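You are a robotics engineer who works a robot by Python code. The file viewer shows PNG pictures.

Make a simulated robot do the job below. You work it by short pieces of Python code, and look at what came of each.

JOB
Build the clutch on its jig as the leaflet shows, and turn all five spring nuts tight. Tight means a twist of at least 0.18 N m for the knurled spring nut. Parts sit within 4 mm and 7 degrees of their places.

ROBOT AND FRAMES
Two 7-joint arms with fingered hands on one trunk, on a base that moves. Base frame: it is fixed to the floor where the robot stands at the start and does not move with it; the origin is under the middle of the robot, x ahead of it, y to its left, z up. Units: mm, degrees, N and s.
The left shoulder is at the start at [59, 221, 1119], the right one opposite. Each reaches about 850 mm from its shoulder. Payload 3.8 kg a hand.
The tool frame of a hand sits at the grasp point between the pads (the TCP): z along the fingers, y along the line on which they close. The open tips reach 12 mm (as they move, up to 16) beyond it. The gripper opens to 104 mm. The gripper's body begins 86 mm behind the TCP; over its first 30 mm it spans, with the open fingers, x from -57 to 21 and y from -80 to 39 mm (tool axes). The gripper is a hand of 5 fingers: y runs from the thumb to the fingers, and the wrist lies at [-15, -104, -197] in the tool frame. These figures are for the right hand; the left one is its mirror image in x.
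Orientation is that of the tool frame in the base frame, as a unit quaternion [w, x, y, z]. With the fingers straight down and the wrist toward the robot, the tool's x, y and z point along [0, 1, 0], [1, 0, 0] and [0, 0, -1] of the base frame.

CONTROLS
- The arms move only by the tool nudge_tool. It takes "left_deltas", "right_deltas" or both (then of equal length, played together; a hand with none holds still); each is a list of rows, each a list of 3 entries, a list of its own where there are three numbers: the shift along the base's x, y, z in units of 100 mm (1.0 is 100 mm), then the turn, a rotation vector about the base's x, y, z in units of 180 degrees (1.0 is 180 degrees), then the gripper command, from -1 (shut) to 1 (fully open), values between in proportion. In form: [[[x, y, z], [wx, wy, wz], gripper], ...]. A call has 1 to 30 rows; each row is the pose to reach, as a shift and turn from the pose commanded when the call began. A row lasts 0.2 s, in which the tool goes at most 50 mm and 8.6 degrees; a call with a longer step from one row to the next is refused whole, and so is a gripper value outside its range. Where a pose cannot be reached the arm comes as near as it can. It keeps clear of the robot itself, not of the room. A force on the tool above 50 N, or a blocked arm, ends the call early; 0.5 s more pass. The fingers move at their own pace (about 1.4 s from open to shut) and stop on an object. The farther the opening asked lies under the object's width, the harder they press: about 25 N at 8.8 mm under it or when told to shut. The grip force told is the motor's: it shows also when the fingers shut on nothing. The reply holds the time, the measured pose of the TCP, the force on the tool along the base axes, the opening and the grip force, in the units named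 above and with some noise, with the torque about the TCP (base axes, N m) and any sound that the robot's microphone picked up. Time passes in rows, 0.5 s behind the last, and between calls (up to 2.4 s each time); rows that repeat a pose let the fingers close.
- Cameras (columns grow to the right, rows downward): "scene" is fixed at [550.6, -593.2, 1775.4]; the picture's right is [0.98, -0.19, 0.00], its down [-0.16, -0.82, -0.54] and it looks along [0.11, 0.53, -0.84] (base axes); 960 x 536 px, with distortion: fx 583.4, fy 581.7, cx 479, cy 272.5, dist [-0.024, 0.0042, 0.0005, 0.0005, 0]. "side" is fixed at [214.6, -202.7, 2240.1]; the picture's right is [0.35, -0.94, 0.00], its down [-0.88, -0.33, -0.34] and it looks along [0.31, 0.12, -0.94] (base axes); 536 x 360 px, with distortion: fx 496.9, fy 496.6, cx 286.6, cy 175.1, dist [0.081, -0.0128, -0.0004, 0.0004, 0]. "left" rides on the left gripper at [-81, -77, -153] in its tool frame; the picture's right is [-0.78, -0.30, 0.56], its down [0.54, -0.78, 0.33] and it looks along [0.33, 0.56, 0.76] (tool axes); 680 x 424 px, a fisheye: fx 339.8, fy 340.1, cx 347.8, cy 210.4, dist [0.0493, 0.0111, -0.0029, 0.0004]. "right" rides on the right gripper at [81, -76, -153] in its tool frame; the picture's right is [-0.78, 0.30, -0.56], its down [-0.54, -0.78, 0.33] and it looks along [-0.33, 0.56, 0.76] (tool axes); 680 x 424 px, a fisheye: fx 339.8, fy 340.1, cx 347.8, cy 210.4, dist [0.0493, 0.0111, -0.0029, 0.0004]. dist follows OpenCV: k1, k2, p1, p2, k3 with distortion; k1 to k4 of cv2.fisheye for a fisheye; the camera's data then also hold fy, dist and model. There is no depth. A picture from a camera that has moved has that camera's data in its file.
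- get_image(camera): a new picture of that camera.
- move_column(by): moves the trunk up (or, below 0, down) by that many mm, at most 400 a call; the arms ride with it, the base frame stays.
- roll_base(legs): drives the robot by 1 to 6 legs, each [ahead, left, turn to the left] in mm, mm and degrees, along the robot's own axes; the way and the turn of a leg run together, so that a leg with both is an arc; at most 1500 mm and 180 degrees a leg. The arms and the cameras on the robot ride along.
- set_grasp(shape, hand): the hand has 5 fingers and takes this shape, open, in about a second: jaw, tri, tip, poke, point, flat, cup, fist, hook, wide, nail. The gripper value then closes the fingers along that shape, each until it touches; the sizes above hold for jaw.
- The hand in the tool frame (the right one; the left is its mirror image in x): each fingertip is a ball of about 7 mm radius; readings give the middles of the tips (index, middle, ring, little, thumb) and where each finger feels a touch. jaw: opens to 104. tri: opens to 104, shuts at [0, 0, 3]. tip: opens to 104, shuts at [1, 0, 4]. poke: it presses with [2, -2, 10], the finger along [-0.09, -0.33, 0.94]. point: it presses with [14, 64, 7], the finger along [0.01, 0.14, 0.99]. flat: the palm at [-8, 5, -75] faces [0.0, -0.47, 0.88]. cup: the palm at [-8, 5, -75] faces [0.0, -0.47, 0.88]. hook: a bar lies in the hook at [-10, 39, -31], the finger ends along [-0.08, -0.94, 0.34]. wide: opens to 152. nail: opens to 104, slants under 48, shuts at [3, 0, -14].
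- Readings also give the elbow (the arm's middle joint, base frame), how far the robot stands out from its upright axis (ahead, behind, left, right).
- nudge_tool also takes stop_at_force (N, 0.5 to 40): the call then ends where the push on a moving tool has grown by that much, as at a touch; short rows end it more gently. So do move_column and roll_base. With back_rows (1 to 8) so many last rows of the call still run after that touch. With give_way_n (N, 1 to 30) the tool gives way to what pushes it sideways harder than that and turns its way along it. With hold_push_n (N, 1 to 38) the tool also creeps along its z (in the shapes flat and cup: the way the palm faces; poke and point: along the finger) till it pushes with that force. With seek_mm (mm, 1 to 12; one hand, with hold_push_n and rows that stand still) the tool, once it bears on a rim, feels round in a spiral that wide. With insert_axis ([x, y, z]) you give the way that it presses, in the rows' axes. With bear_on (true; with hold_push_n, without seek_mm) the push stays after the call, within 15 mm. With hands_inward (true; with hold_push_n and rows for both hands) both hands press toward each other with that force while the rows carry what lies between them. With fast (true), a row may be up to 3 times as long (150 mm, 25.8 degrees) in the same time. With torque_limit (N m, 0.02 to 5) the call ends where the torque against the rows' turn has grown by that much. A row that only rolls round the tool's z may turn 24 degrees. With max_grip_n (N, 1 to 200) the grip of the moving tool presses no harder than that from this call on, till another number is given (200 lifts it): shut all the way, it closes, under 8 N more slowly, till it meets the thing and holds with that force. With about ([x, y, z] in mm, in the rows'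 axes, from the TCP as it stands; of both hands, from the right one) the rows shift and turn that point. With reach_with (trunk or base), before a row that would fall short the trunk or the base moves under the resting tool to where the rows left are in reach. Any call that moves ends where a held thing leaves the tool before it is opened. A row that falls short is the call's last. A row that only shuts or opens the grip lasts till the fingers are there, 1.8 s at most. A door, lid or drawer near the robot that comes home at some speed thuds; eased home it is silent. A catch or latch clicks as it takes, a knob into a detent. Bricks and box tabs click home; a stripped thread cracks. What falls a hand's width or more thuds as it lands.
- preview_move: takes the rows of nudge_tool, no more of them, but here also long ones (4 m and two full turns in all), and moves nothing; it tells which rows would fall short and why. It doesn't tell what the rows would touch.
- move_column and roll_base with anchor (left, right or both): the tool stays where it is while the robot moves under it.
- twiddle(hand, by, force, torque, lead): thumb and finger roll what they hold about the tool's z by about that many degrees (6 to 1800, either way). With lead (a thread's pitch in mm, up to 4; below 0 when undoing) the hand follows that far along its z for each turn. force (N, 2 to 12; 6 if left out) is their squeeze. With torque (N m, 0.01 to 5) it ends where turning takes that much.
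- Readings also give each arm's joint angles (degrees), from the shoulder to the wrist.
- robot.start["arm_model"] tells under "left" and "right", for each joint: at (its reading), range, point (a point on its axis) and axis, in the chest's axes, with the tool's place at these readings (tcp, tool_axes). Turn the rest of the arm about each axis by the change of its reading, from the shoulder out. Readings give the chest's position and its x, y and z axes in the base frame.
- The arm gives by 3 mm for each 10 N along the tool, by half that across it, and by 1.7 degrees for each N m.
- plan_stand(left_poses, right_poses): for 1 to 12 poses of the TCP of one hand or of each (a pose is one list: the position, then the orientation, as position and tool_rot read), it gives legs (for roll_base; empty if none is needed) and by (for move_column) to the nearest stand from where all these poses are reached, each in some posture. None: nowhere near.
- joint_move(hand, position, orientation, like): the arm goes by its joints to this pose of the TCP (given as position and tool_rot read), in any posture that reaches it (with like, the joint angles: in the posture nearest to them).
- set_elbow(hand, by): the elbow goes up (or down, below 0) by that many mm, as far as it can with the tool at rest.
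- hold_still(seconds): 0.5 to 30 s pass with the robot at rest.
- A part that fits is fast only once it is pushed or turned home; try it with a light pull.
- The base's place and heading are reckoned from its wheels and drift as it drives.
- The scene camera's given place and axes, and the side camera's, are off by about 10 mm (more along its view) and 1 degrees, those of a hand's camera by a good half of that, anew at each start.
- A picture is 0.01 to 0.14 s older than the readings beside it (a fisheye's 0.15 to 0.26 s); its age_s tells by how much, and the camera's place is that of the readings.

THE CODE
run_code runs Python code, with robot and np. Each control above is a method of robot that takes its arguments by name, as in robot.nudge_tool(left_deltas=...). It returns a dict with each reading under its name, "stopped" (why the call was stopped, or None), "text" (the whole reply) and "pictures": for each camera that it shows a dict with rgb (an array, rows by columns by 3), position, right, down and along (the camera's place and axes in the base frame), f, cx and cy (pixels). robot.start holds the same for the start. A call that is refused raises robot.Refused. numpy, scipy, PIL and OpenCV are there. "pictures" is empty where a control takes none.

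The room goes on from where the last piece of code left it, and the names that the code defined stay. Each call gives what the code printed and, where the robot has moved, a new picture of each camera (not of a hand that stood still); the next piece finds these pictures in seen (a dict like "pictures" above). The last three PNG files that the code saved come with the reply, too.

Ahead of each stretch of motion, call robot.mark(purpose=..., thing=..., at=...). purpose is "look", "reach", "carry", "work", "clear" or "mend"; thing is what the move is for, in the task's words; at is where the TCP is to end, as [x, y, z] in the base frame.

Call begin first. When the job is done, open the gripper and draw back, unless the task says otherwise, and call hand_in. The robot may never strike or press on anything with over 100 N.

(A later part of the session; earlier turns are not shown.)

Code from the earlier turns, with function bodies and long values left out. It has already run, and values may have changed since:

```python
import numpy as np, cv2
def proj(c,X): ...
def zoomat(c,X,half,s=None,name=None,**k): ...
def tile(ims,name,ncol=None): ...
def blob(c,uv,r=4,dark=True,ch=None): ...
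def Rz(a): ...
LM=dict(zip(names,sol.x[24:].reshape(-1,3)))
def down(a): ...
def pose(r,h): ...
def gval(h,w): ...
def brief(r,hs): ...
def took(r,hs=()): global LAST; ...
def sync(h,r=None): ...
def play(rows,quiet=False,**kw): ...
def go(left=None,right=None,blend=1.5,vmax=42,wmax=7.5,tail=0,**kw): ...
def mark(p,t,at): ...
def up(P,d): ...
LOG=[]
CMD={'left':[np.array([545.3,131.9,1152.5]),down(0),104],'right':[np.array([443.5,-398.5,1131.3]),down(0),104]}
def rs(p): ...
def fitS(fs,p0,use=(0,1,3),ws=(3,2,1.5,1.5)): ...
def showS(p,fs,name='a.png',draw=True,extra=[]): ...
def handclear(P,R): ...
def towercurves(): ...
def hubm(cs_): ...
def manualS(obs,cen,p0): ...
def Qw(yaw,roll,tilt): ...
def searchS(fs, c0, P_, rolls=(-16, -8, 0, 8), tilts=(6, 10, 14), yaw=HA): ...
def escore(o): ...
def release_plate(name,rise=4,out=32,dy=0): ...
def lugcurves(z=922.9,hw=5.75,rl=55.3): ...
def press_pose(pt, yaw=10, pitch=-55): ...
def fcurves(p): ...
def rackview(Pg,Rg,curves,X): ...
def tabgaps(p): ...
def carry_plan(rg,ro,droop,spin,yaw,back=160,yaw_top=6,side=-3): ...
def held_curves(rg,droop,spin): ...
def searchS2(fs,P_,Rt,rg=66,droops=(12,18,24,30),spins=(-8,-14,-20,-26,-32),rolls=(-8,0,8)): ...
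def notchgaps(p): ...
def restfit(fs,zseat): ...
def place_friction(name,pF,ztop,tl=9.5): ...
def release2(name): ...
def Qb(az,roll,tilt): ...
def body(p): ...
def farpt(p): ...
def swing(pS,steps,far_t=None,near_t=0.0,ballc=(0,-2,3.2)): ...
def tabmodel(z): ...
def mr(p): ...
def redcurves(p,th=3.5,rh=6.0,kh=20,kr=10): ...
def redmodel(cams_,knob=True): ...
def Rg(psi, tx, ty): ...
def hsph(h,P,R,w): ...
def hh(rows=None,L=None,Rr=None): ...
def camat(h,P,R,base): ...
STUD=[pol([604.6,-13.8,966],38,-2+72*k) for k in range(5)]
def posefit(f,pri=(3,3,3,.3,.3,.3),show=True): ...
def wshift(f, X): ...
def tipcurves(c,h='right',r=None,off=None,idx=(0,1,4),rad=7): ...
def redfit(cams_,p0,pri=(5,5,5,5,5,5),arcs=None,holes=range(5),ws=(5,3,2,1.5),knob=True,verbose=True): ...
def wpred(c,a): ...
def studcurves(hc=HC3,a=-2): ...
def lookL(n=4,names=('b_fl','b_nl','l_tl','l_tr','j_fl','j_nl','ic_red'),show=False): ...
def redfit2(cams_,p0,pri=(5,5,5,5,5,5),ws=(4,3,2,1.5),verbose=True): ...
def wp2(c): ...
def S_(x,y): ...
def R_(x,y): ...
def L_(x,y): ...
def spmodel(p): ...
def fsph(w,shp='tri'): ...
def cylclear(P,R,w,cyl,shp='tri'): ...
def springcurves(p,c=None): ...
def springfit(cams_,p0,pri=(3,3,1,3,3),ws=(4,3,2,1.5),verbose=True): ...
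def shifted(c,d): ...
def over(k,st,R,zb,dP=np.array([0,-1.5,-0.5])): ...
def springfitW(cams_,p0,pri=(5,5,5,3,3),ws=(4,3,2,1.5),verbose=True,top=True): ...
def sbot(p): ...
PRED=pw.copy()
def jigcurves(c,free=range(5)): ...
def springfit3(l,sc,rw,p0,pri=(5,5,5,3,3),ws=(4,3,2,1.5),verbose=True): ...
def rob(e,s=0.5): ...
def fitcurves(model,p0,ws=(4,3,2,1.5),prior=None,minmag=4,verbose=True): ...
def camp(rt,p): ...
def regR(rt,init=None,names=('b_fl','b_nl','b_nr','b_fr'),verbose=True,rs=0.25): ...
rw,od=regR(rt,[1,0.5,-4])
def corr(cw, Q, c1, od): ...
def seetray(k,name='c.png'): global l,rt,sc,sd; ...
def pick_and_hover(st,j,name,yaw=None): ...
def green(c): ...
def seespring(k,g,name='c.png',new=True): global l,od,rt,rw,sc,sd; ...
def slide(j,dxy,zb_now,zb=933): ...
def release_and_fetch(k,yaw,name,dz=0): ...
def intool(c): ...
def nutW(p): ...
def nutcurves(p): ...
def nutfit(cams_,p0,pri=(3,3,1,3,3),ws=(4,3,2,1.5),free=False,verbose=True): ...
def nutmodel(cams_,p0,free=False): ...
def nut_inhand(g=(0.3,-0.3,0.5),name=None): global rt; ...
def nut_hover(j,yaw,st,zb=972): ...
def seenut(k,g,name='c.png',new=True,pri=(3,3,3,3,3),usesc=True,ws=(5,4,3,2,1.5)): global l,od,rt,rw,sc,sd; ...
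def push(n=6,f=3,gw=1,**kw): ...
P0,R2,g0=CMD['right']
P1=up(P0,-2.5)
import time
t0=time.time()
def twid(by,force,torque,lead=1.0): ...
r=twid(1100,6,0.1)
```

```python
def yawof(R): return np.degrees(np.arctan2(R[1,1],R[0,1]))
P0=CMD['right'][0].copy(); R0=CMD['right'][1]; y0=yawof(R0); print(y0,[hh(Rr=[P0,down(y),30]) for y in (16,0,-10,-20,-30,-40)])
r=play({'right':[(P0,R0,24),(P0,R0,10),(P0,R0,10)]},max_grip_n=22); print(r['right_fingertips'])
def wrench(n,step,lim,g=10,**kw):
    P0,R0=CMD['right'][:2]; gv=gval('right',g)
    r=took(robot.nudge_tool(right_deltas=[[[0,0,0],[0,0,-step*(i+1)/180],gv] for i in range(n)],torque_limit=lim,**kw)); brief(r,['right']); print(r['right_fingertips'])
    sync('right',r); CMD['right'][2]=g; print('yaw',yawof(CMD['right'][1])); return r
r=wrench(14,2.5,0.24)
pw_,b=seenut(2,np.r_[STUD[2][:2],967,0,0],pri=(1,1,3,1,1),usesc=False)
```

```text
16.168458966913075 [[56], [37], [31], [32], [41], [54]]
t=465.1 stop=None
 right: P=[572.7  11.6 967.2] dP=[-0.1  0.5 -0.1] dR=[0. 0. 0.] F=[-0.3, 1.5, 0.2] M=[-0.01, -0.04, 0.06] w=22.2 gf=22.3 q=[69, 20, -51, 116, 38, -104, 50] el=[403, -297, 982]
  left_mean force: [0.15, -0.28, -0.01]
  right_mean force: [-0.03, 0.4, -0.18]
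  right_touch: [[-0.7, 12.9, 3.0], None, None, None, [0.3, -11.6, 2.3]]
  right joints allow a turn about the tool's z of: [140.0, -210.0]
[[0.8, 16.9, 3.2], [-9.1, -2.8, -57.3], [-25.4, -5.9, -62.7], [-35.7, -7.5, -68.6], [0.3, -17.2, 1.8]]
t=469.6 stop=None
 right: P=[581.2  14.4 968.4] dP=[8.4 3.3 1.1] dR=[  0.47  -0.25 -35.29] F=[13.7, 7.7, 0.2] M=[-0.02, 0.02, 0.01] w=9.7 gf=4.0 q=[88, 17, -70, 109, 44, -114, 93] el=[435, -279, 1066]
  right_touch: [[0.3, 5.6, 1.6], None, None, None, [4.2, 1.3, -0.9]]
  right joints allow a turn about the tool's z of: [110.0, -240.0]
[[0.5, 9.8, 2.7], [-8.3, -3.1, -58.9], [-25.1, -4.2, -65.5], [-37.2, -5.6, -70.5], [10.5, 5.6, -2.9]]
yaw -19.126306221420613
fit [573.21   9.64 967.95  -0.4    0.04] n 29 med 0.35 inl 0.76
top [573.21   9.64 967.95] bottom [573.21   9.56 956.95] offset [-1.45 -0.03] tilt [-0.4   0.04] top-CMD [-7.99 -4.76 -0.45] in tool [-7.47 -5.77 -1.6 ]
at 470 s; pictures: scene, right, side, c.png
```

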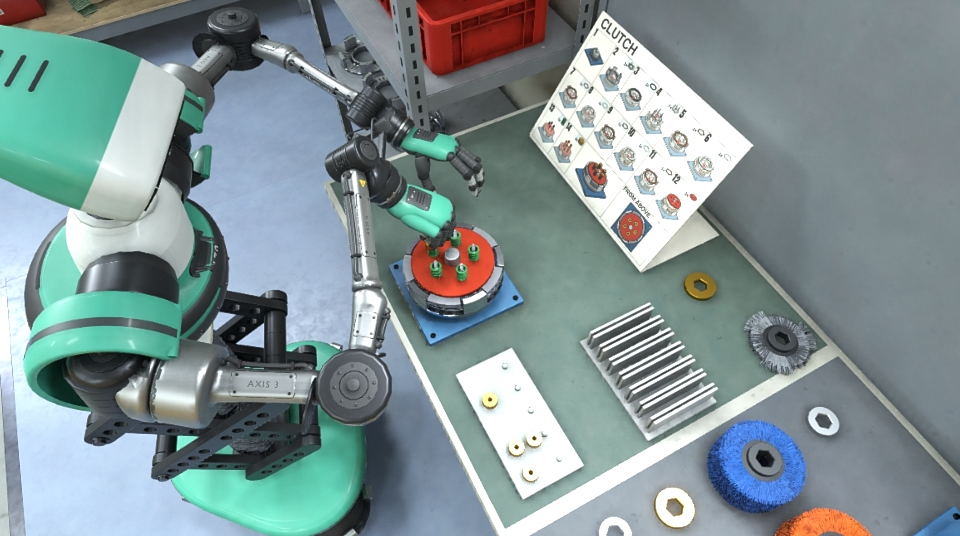

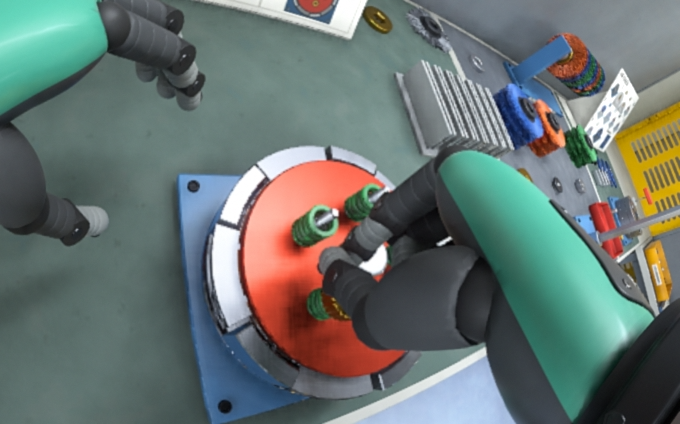

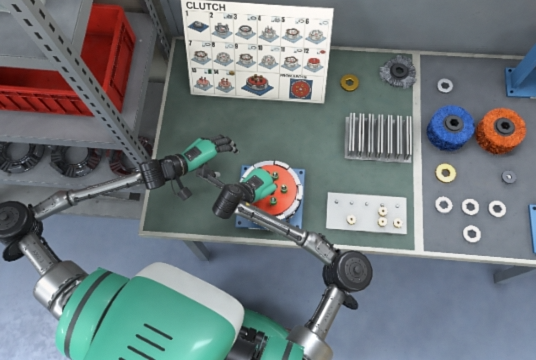

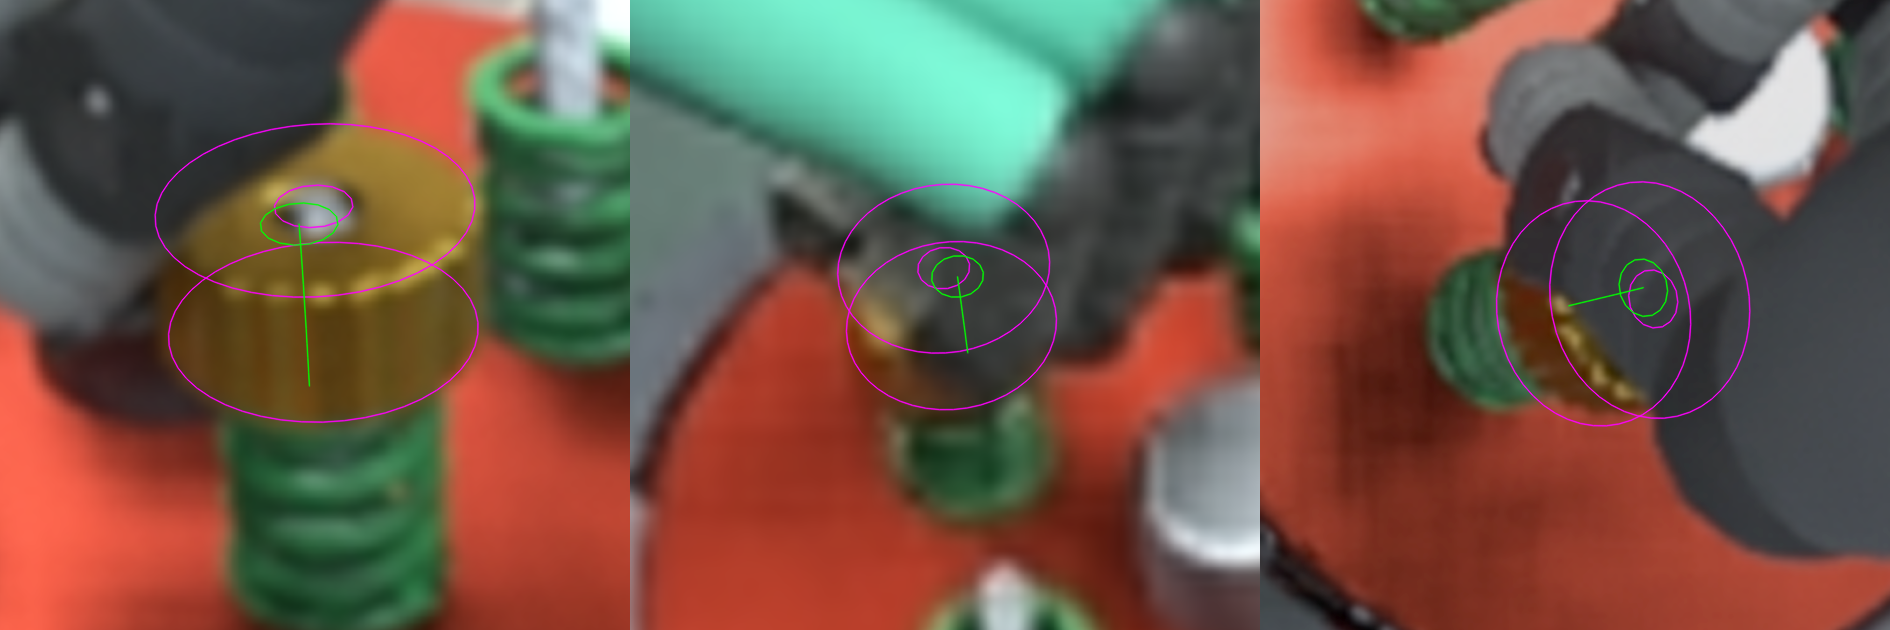

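```python
print(LOG[-1].get('text','')[-400:])
mark('mend','first spring nut',up(STUD[2],22))
P0,R0,g0=CMD['right']; d=np.array([0.85,0.53,0])
r=play({'right':[(P0+2.5*d,R0,10),(P0+5*d+[0,0,1],R0,10),(P0+6*d+[0,0,3],R0,10)]}); print(r['right_fingertips'])
l,sc,rt,sd=lookL()
tile([zoomat(l,STUD[2],90,s=3.5),zoomat(rt,[340,290],110,s=630/220,gamma=0.8)],'c.png')
```

```text
7.8, 17.3, -70.4, 108.6, 43.6, -114.5, 92.7]
right_elbow: [435.2, -279.0, 1066.4]
right joints allow a turn about the tool's z of: [110.0, -240.0]
trunk travel left (down, up): [-197.0, 260.0]
robot x, y, heading: [91.4, -2.5, 0.2]
stands out: [608.0, 360.0, 560.0, 339.0]
chest position: [114.0, 1.0, 1122.2]
chest axes: [[0.9839, 0.0015, -0.1786], [-0.0018, 1.0, -0.0015], [0.1786, 0.0018, 0.9839]]
t=470.9 stop=stopped in row 3 (right hand): the held thing left the tool; the commanded pose is now the measured one
 right: P=[587.2  18.  972.9] dP=[0.9  0.42 1.5 ] dR=[ 0.11 -0.34 -0.67] F=[13.2, 6.4, 2.9] M=[0.03, -0.01, -0.08] w=11.3 gf=0.1 q=[92, 18, -74, 107, 47, -112, 95] el=[436, -279, 1087]
  right_touch: [None, None, None, None, [-0.7, -6.4, 2.8]]
  right joints allow a turn about the tool's z of: [110.0, -240.0]
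  stopped in row 3 (right hand): the held thing left the tool; the commanded pose is now the measured one
[[1.1, 12.6, 4.0], [-7.9, -3.6, -47.5], [-24.8, -7.0, -56.9], [-37.5, -8.3, -63.0], [6.0, -4.2, 0.5]]
at 471 s; pictures: scene, right, side, c.png
```

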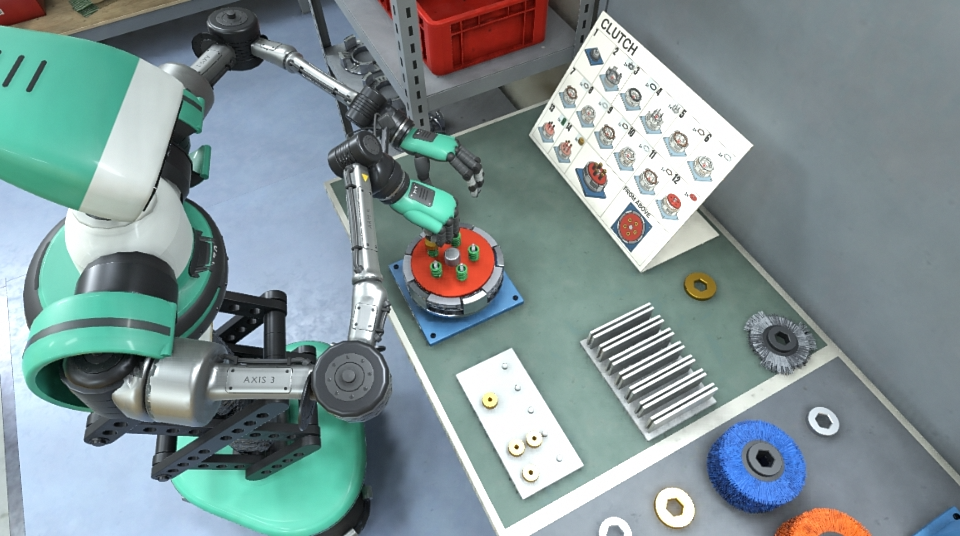

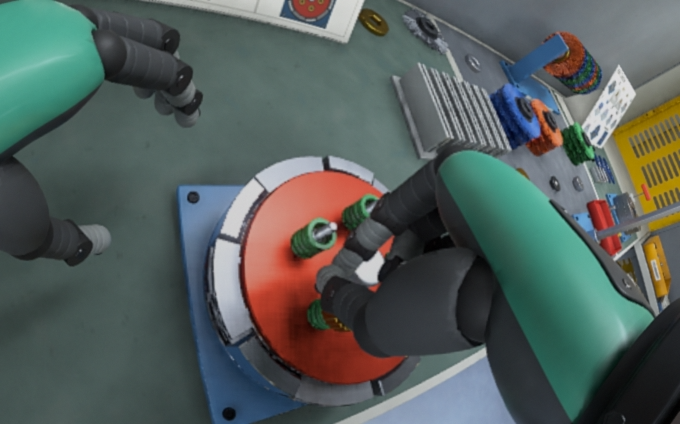

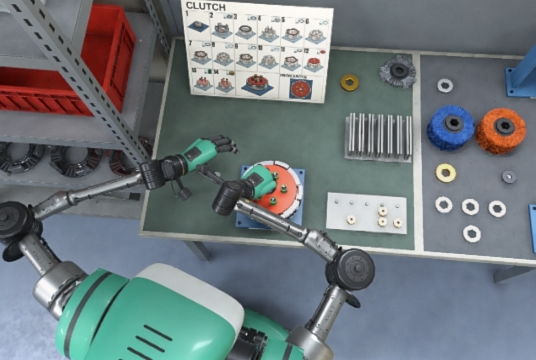

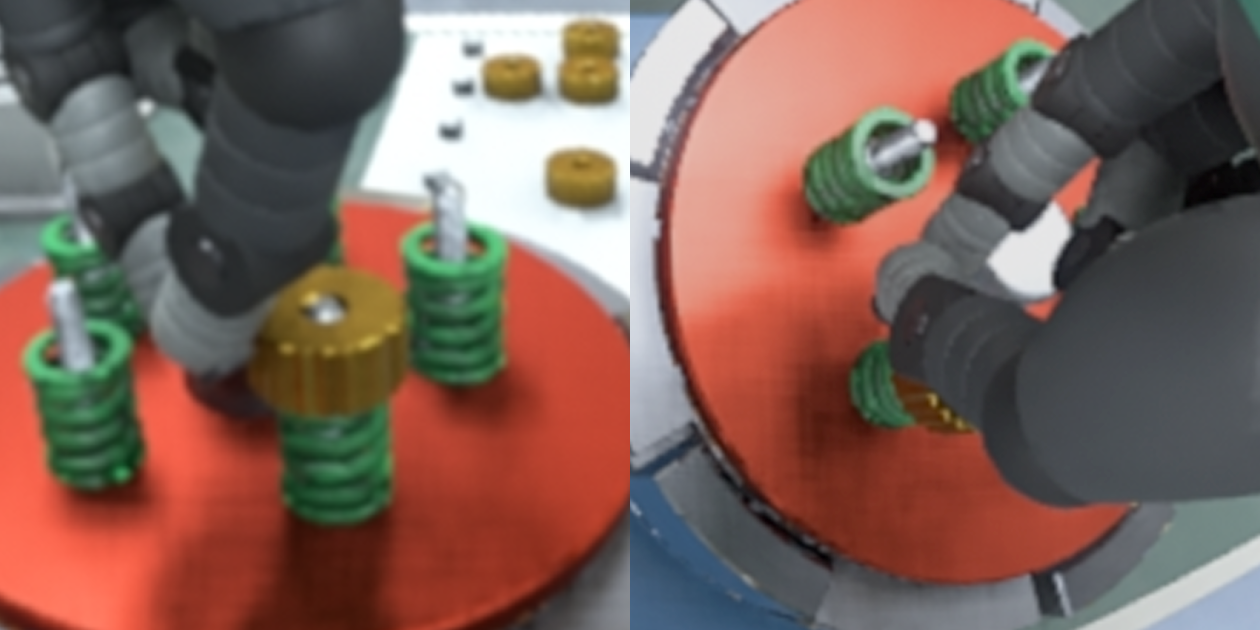

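```python
P0,R0,g0=CMD['right']
r=play({'right':[(P0+4*d+[0,0,2],R0,11),(P0+7*d+[0,0,6],R0,11),(P0+8*d+[0,0,12],R0,11),(P0+8*d+[0,0,19],R0,11)]}); print(r['right_fingertips'])
l,sc,rt,sd=lookL()
pw2=redfit2([l,sc,sd],PRED); 
for n in ('b_fl','b_nl','b_nr','b_fr'):
    u=proj(sc,LM[n])[0]; print(n,blob(sc,u,4,True,2)-u)
pw_,b=seenut(2,np.r_[STUD[2][:2],967,0,0],pri=(1,1,3,1,1),usesc=True)
```

```text
t=472.2 stop=None
 right: P=[589.2  19.  991.8] dP=[-4.8  -3.24 -0.1 ] dR=[-0.2   0.28  0.41] F=[0.3, -1.3, -0.4] M=[-0.03, 0.0, -0.01] w=13.9 gf=0.1 q=[100, 18, -78, 105, 54, -109, 96] el=[440, -279, 1120]
  right joints allow a turn about the tool's z of: [110.0, -220.0]
[[1.1, 12.6, 4.0], [-7.6, -4.2, -47.0], [-24.5, -7.3, -55.2], [-37.4, -8.4, -61.9], [-0.1, -13.9, 3.1]]
fit [604.8  -14.05 932.17  66.28   1.14   0.45] n 289 med 0.28 inl 0.8
b_fl [-5.14  0.88]
b_nl [-0.05  0.1 ]
b_nr [ 0.14 -0.17]
b_fr [0.02 0.02]
fit [574.29   9.01 967.96  -0.16  -0.08] n 92 med 0.27 inl 0.74
top [574.29   9.01 967.96] bottom [574.31   8.98 956.96] offset [-0.35 -0.61] tilt [-0.16 -0.08] top-CMD [-19.71 -13.23 -23.94] in tool [-16.36 -10.89  17.44]
at 472 s; pictures: scene, right, side, c.png
```

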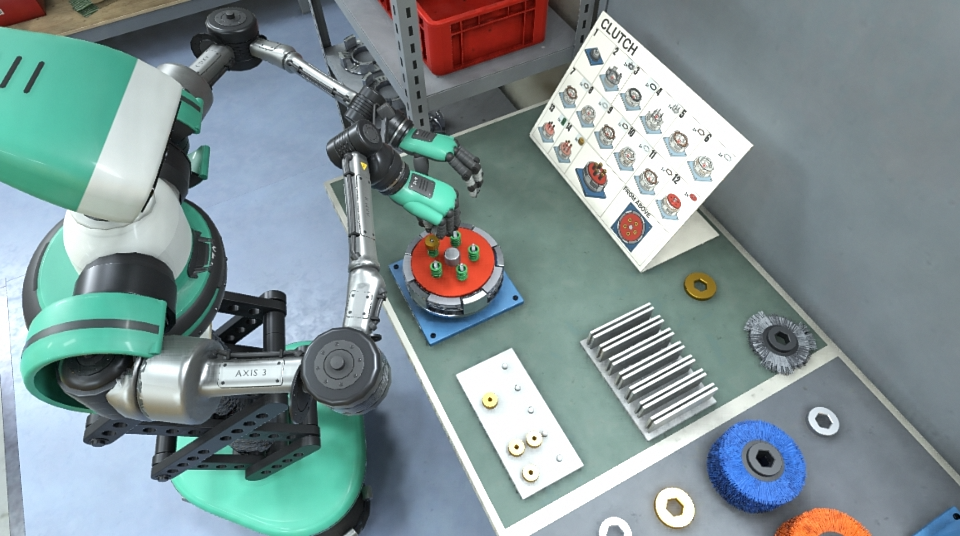

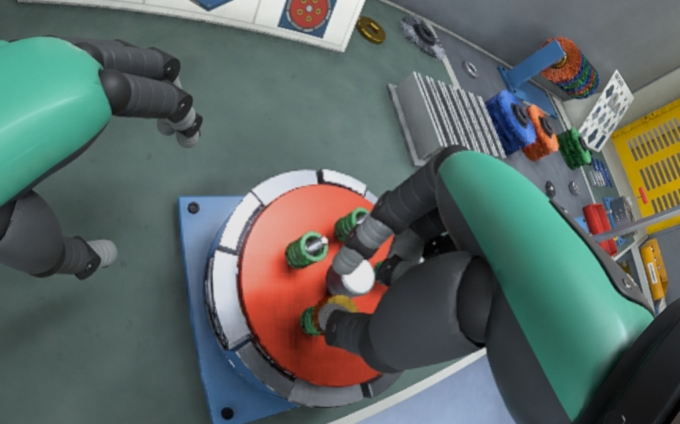

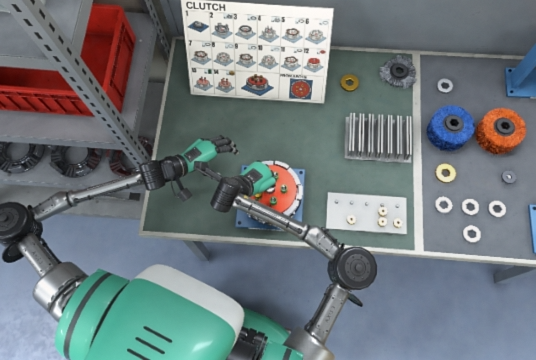

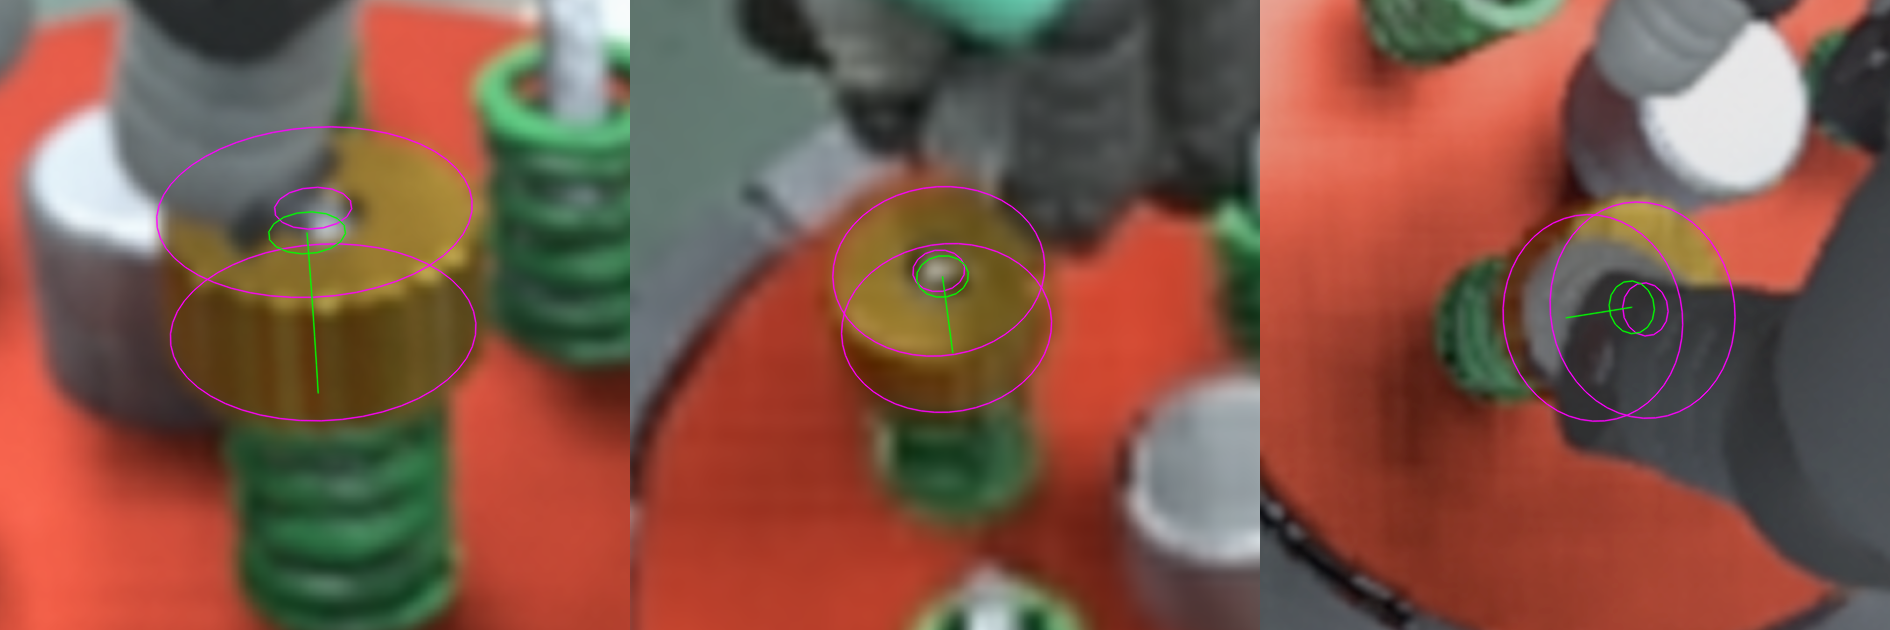

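```python
NT=np.array([574.1,8.8,967.3]); R2=down(78)
Pv=NT+[-0.8,0.6,16+2]
r=go(right=[(up(Pv,4),down(20),34),(Pv,R2,36)],wmax=7,tail=3)
pw_,b=seenut(2,np.r_[NT,0,0],pri=(1,1,1,.3,.3),ws=(2,1.5))
print(r['right_fingertips'])
```

```text
t=476.1 stop=None
 right: P=[567.4   6.6 984.5] dP=[-5.9 -2.8 -0.8] dR=[-0.14 -0.22  0.41] F=[0.5, -0.2, -0.4] M=[0.0, -0.01, 0.01] w=37.1 gf=0.1 q=[91, 36, -69, 103, 94, -71, -14] el=[402, -373, 1089]
  left_mean force: [-0.2, 0.13, 0.09]
  right_mean force: [0.15, 0.03, 0.3]
  right joints allow a turn about the tool's z of: [210.0, -140.0]
fit [574.15   8.85 967.94   0.    -0.02] n 89 med 0.31 inl 0.78
top [574.15   8.85 967.94] bottom [574.15   8.85 956.94] offset [-0.5  -0.75] tilt [ 0.   -0.02] top-CMD [  0.85  -0.55 -17.36] in tool [-5.64  4.14 14.62]
[[-0.1, 25.2, 3.3], [-7.6, -4.2, -47.0], [-24.5, -7.3, -55.2], [-37.4, -8.4, -61.9], [0.2, -26.8, 2.8]]
at 476 s; pictures: scene, right, side, c.png
```

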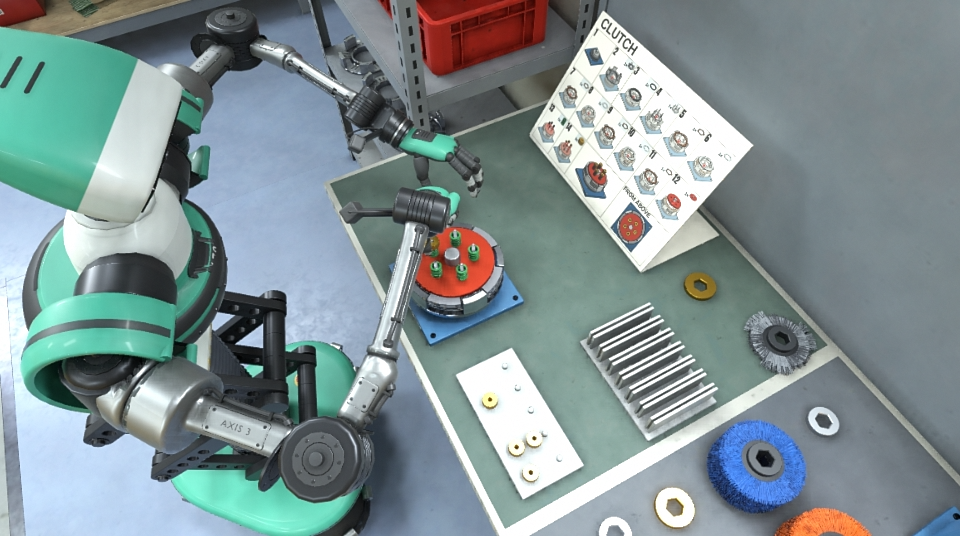

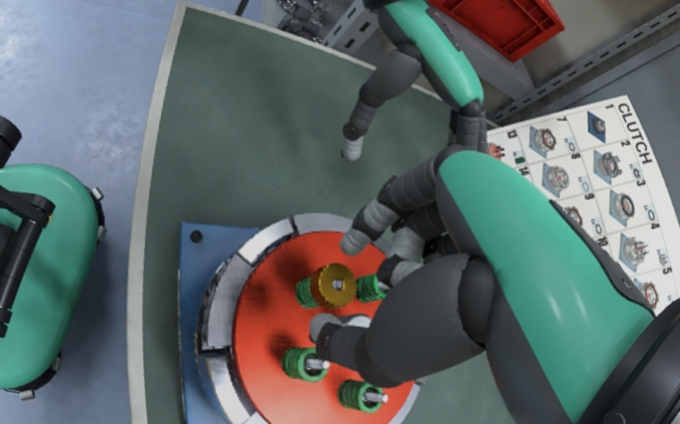

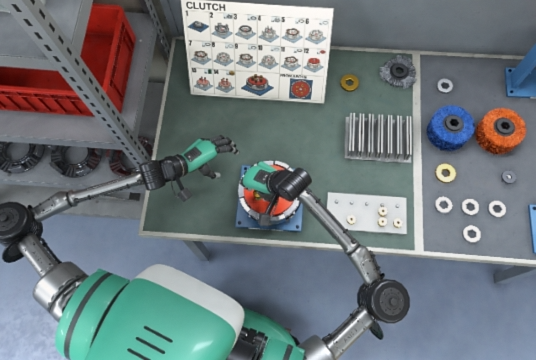

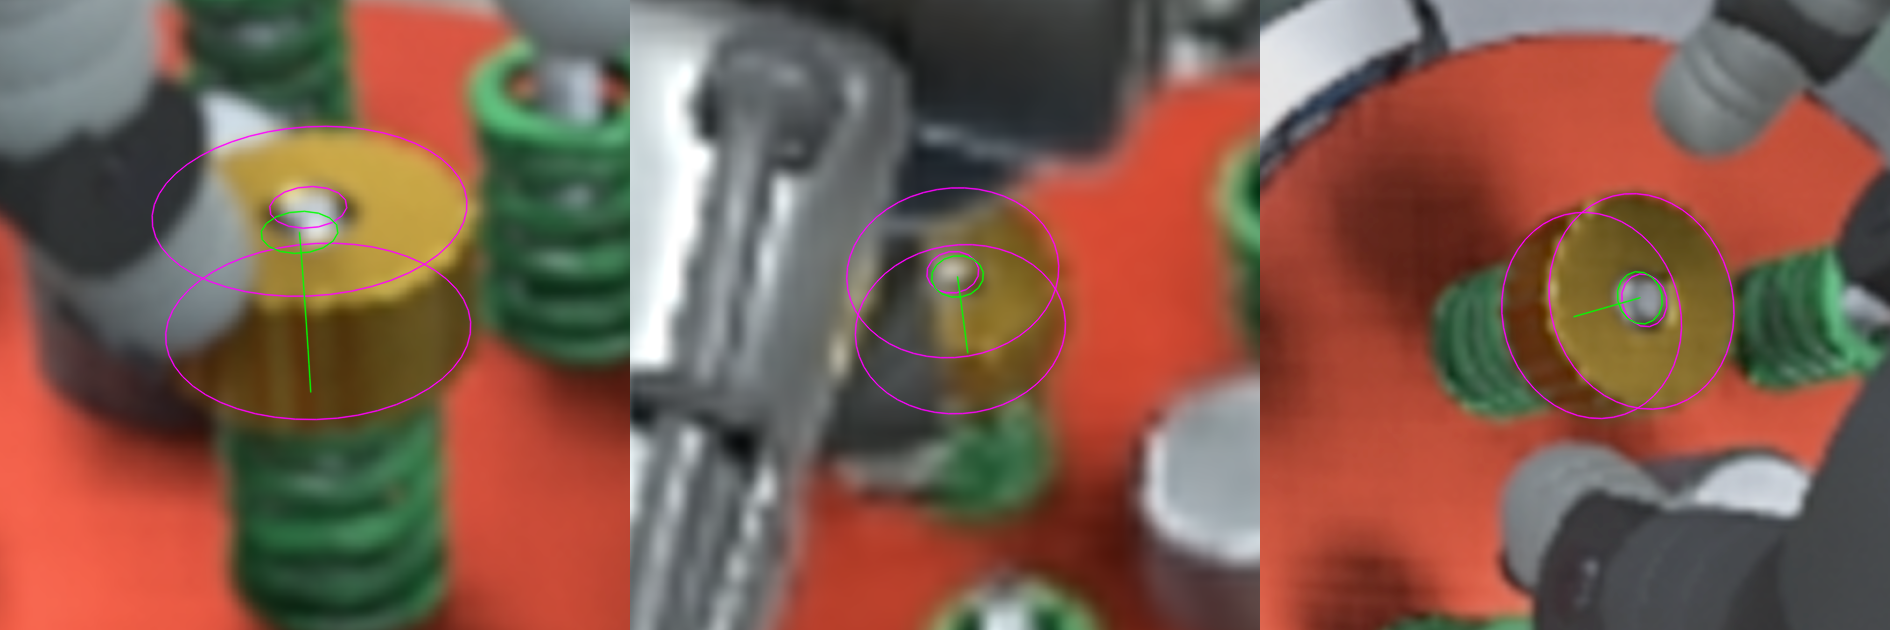

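```python
BIAS=np.array([-2.3,-0.2,1.5])
def truetool(X): 
    P,R=intool(rw); return R.T@(np.asarray(X)-P)-BIAS
NT=np.array([574.0,8.7,967.3]); st=truetool(NT); print(st)
P1=CMD['right'][0]+R2@(st-np.array([0,0,-1.5]))
mark('work','first spring nut',up(STUD[2],0))
r=go(right=[(up(P1,12),None,None,6),(P1,None,32,7)],blend=1,tail=1)
pw_,b=seenut(2,np.r_[NT,0,0],pri=(1,1,1,.3,.3),ws=(2,1.5),usesc=False); print('true in tool',truetool(NT),r['right_fingertips'])
```

```text
[-3.22  4.17 13.76]
t=477.4 stop=None
 right: P=[571.4  11.  968.6] dP=[-5.91 -1.81 -1.44] dR=[-0.14 -0.22  0.41] F=[0.4, 0.2, 0.7] M=[-0.01, -0.01, -0.01] w=33.3 gf=0.2 q=[90, 36, -70, 103, 93, -70, -14] el=[400, -369, 1081]
  right joints allow a turn about the tool's z of: [190.0, -140.0]
fit [573.66   8.64 967.65  -0.02  -0.01] n 62 med 0.29 inl 0.81
top [573.66   8.64 967.65] bottom [573.66   8.64 956.65] offset [-0.99 -0.96] tilt [-0.02 -0.01] top-CMD [-3.65 -4.17 -2.39] in tool [-3.41 -0.6   1.07]
true in tool [-1.43 -0.27 -0.08] [[1.2, 23.4, 4.0], [-7.6, -4.2, -47.0], [-24.5, -7.3, -55.2], [-36.5, -8.2, -62.1], [-0.4, -23.5, 2.9]]
at 477 s; pictures: scene, right, side, c.png
```

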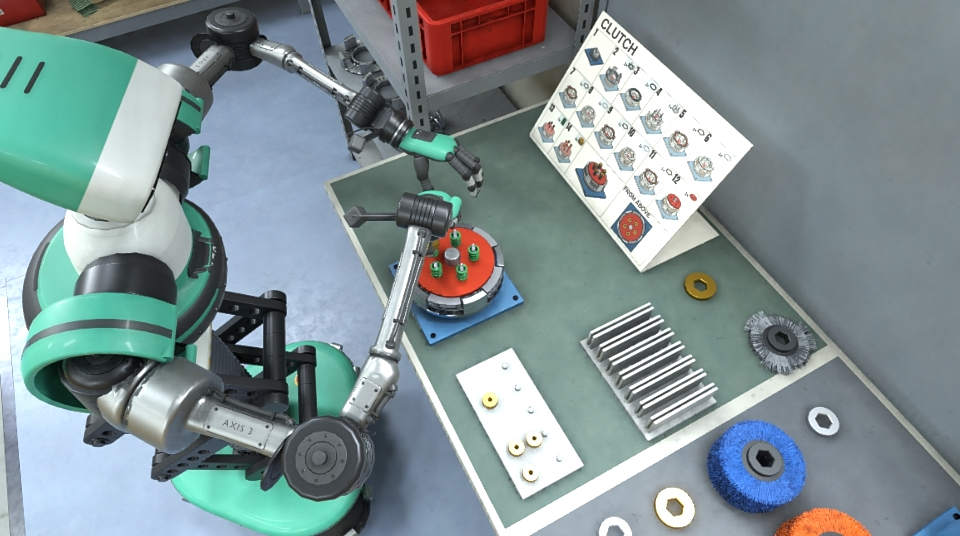

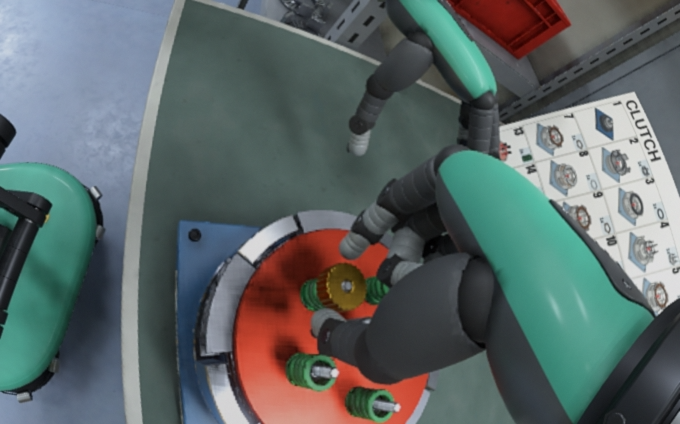

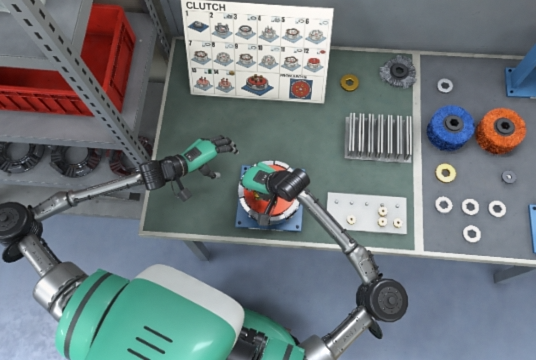

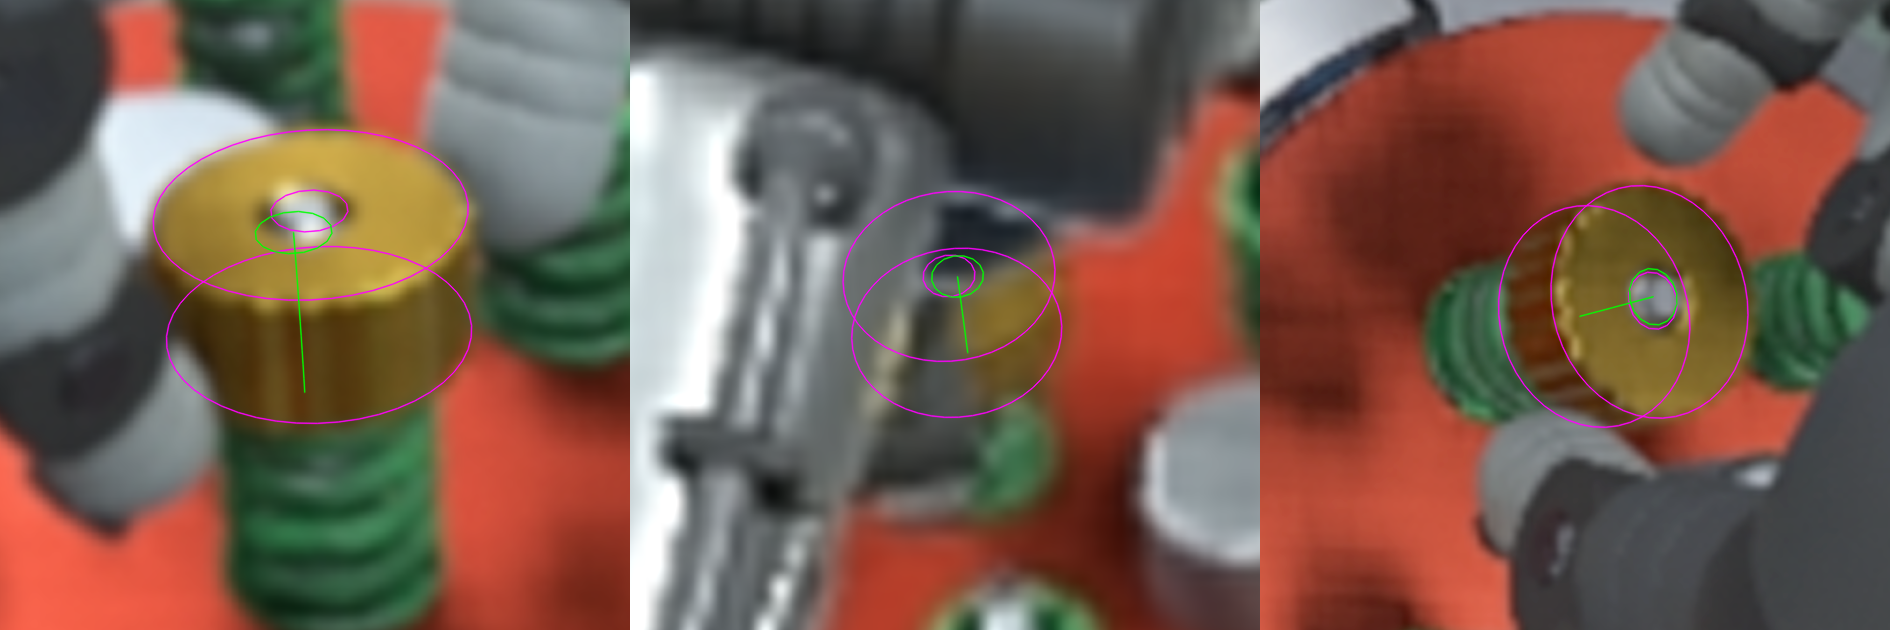

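```python
P1=CMD['right'][0]+R2@np.array([-0.7,-0.7,1.7])
r=play({'right':[(P1,R2,29)]},max_grip_n=200)
r=twid(200,10,0.24); print('yaw',yawof(CMD['right'][1]))
pw_,b=seenut(2,np.r_[NT,0,0],pri=(1,1,1,.3,.3),ws=(2,1.5),usesc=False); print('true in tool',truetool(NT))
```

```text
t=478.1 stop=None
 right: P=[571.7   8.7 967.2] dP=[-6.15 -3.28 -1.14] dR=[-0.14 -0.22  0.41] F=[-0.5, 0.1, -0.3] M=[0.01, -0.02, 0.0] w=27.4 gf=0.1 q=[90, 36, -70, 103, 93, -70, -14] el=[403, -370, 1079]
  right_touch: [[-0.3, 13.0, 3.4], None, None, None, [-0.8, -12.3, 2.6]]
  right joints allow a turn about the tool's z of: [190.0, -140.0]
t=492.9 stop=None
 right: P=[571.7   8.9 967.1] dP=[-6.15 -3.08 -1.24] dR=[-0.14 -0.22  0.41] F=[0.2, -0.9, -0.3] M=[0.04, -0.01, 0.03] w=30.3 gf=0.1 q=[90, 36, -70, 103, 93, -70, -14] el=[403, -370, 1079]
  left_mean force: [0.22, -0.16, -0.22]
  right_mean force: [-0.6, 0.59, 0.17]
  fingers rolled: 197.0
  strokes: 6
[[8.0, 20.3, 3.1], [-8.5, -2.9, -50.8], [-25.2, -6.3, -59.3], [-37.3, -5.9, -64.8], [-8.1, -20.1, 3.1]]
yaw 78.40760876583
fit [575.02   9.71 967.45   0.01  -0.03] n 58 med 0.24 inl 0.95
top [575.02   9.71 967.45] bottom [575.02   9.72 956.45] offset [0.37 0.12] tilt [ 0.01 -0.03] top-CMD [3.32 0.81 0.35] in tool [-4.15  1.69 -1.74]
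true in tool [-1.06  0.69 -3.09]
at 493 s; pictures: scene, right, side, c.png
```

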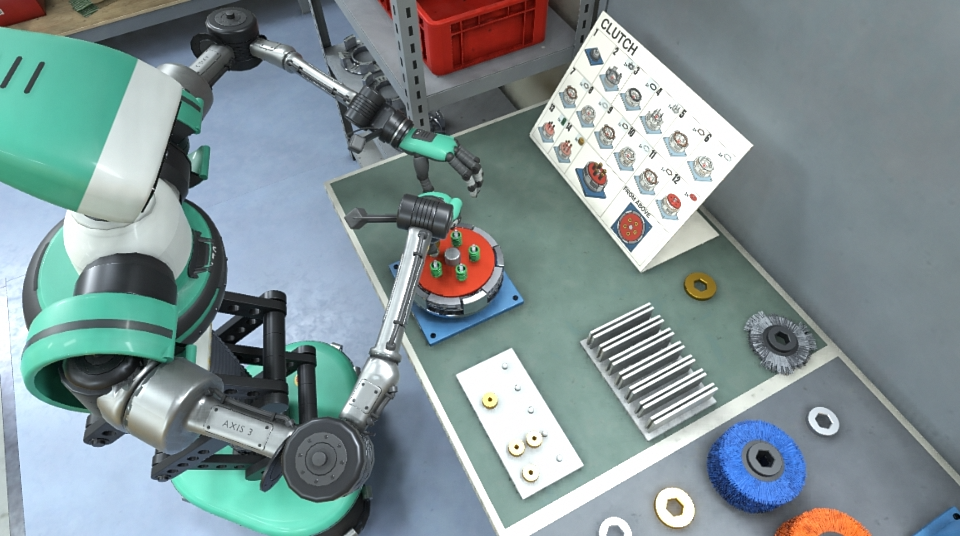

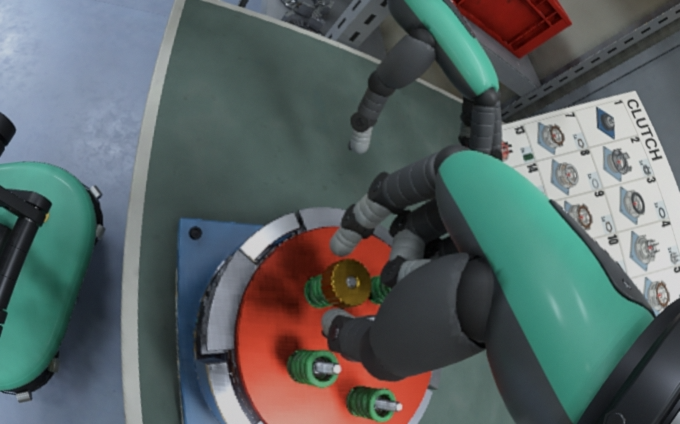

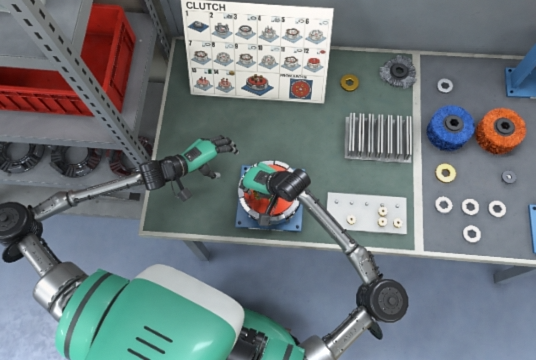

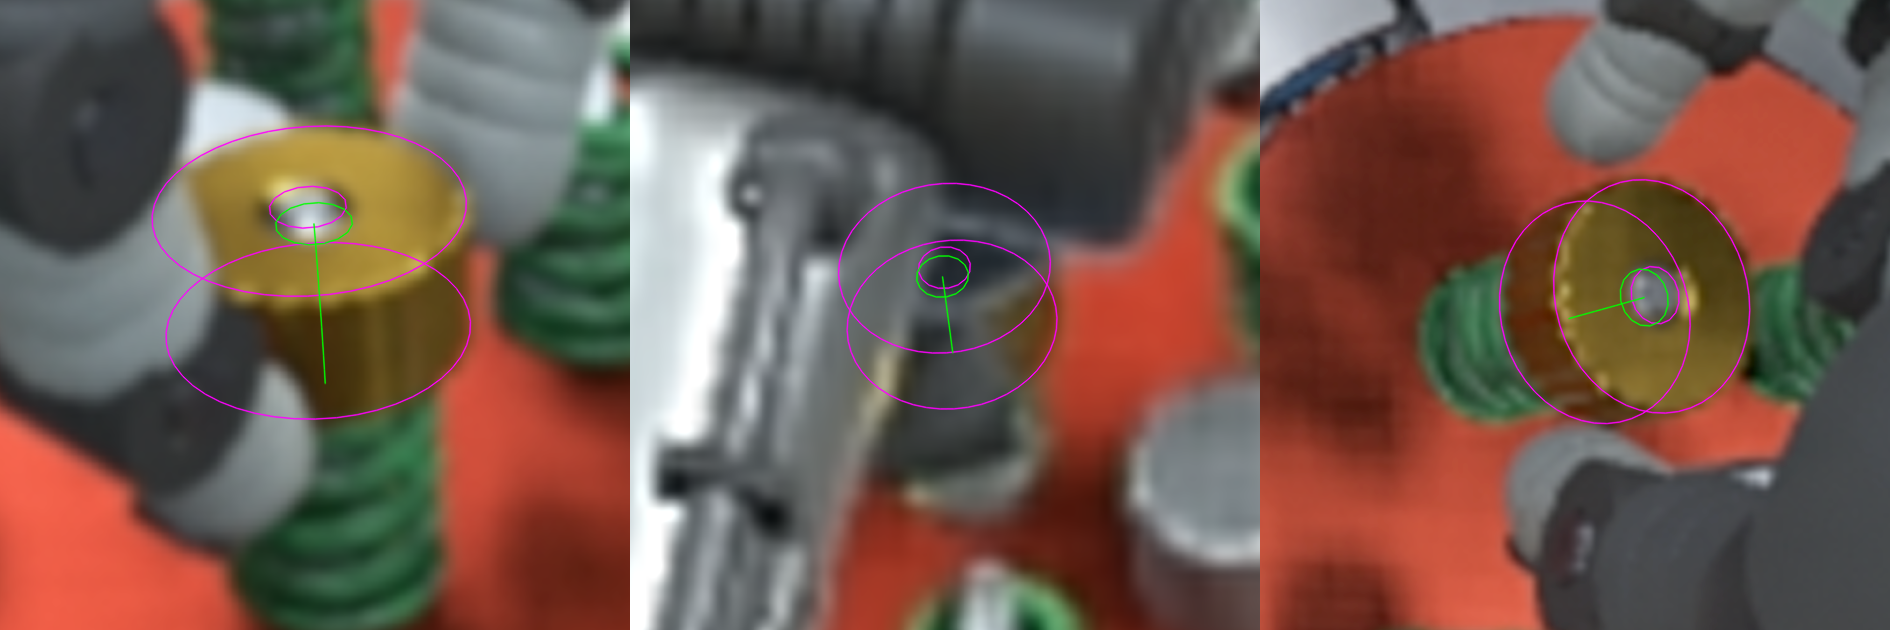

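```python
KEEP={}
KEEP['a']=lookL(8)
P1=CMD['right'][0]+R2@np.array([-1.3,1.4,0]); R2=CMD['right'][1]
r=play({'right':[(P1,R2,28),(P1,R2,14),(P1,R2,14)]},max_grip_n=15); print(r['right_fingertips'])
KEEP[0]=lookL(6)
def step(a,g=14,**kw):
    P0,R0=CMD['right'][:2]
    r=play({'right':[(P0,Rz(-a)@R0,g)]},quiet=True,**kw)
    print('yaw %.1f'%yawof(pose(r,'right')[1]),'M',r['right_moment'],'F',r['right_force'],'gf',r['right_grasp_force'],'tips',r['right_fingertips'][0],r['right_fingertips'][4],'touch',[t for t in r.get('right_touch',[]) if t],r['stopped'])
    return r
for i in range(1,5):
    r=step(4); KEEP[i]=lookL(6)
    if abs(r['right_moment'][2])>0.2 or np.linalg.norm(r['right_force'])>4 or r['stopped']: break
tile([zoomat(KEEP[k][0],up(STUD[2],-5),30,s=7,gamma=0.8) for k in KEEP],'c.png',3)
```

```text
t=494.6 stop=None
 right: P=[572.3  10.8 966.7] dP=[-0.96  0.8  -0.4 ] dR=[0. 0. 0.] F=[-1.5, 0.3, 0.1] M=[-0.01, -0.01, 0.03] w=21.2 gf=14.6 q=[90, 36, -70, 102, 93, -70, -14] el=[401, -366, 1080]
  left_mean force: [-0.17, 0.14, 0.03]
  right_mean force: [-0.95, -0.07, 0.3]
  right_touch: [[0.2, 12.4, 4.2], None, None, None, [-0.2, -12.2, 3.5]]
  right joints allow a turn about the tool's z of: [190.0, -140.0]
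[[0.5, 17.3, 4.0], [-8.2, -5.0, -54.9], [-25.7, -6.8, -62.7], [-35.7, -6.5, -67.7], [0.2, -18.4, 2.3]]
yaw 74.8 M [-0.01, 0.01, 0.07] F [-2.3, -0.8, 0.4] gf 14.9 tips [0.5, 17.3, 4.0] [-0.9, -17.8, 1.8] touch [[-0.6, 12.9, 3.9], [-1.7, -12.7, 1.5]] None
yaw 71.0 M [-0.01, -0.01, 0.08] F [-2.8, 0.2, 0.0] gf 14.5 tips [1.4, 17.4, 4.4] [-2.2, -18.2, 2.4] touch [[-1.3, 13.7, 4.1], [-1.8, -13.2, 1.3]] None
yaw 66.7 M [0.0, 0.02, 0.09] F [-2.3, -0.8, 0.6] gf 15.5 tips [1.1, 16.0, 4.2] [-2.1, -18.0, 2.1] touch [[-0.1, 12.2, 4.4], [-1.2, -13.2, 3.4]] None
yaw 62.9 M [0.01, 0.02, 0.16] F [-2.7, 0.4, 0.5] gf 15.2 tips [1.1, 16.0, 4.2] [-2.4, -18.1, 1.8] touch [[0.2, 11.5, 3.9], [-2.6, -13.9, 1.9]] None
at 497 s; pictures: scene, right, side, c.png
```

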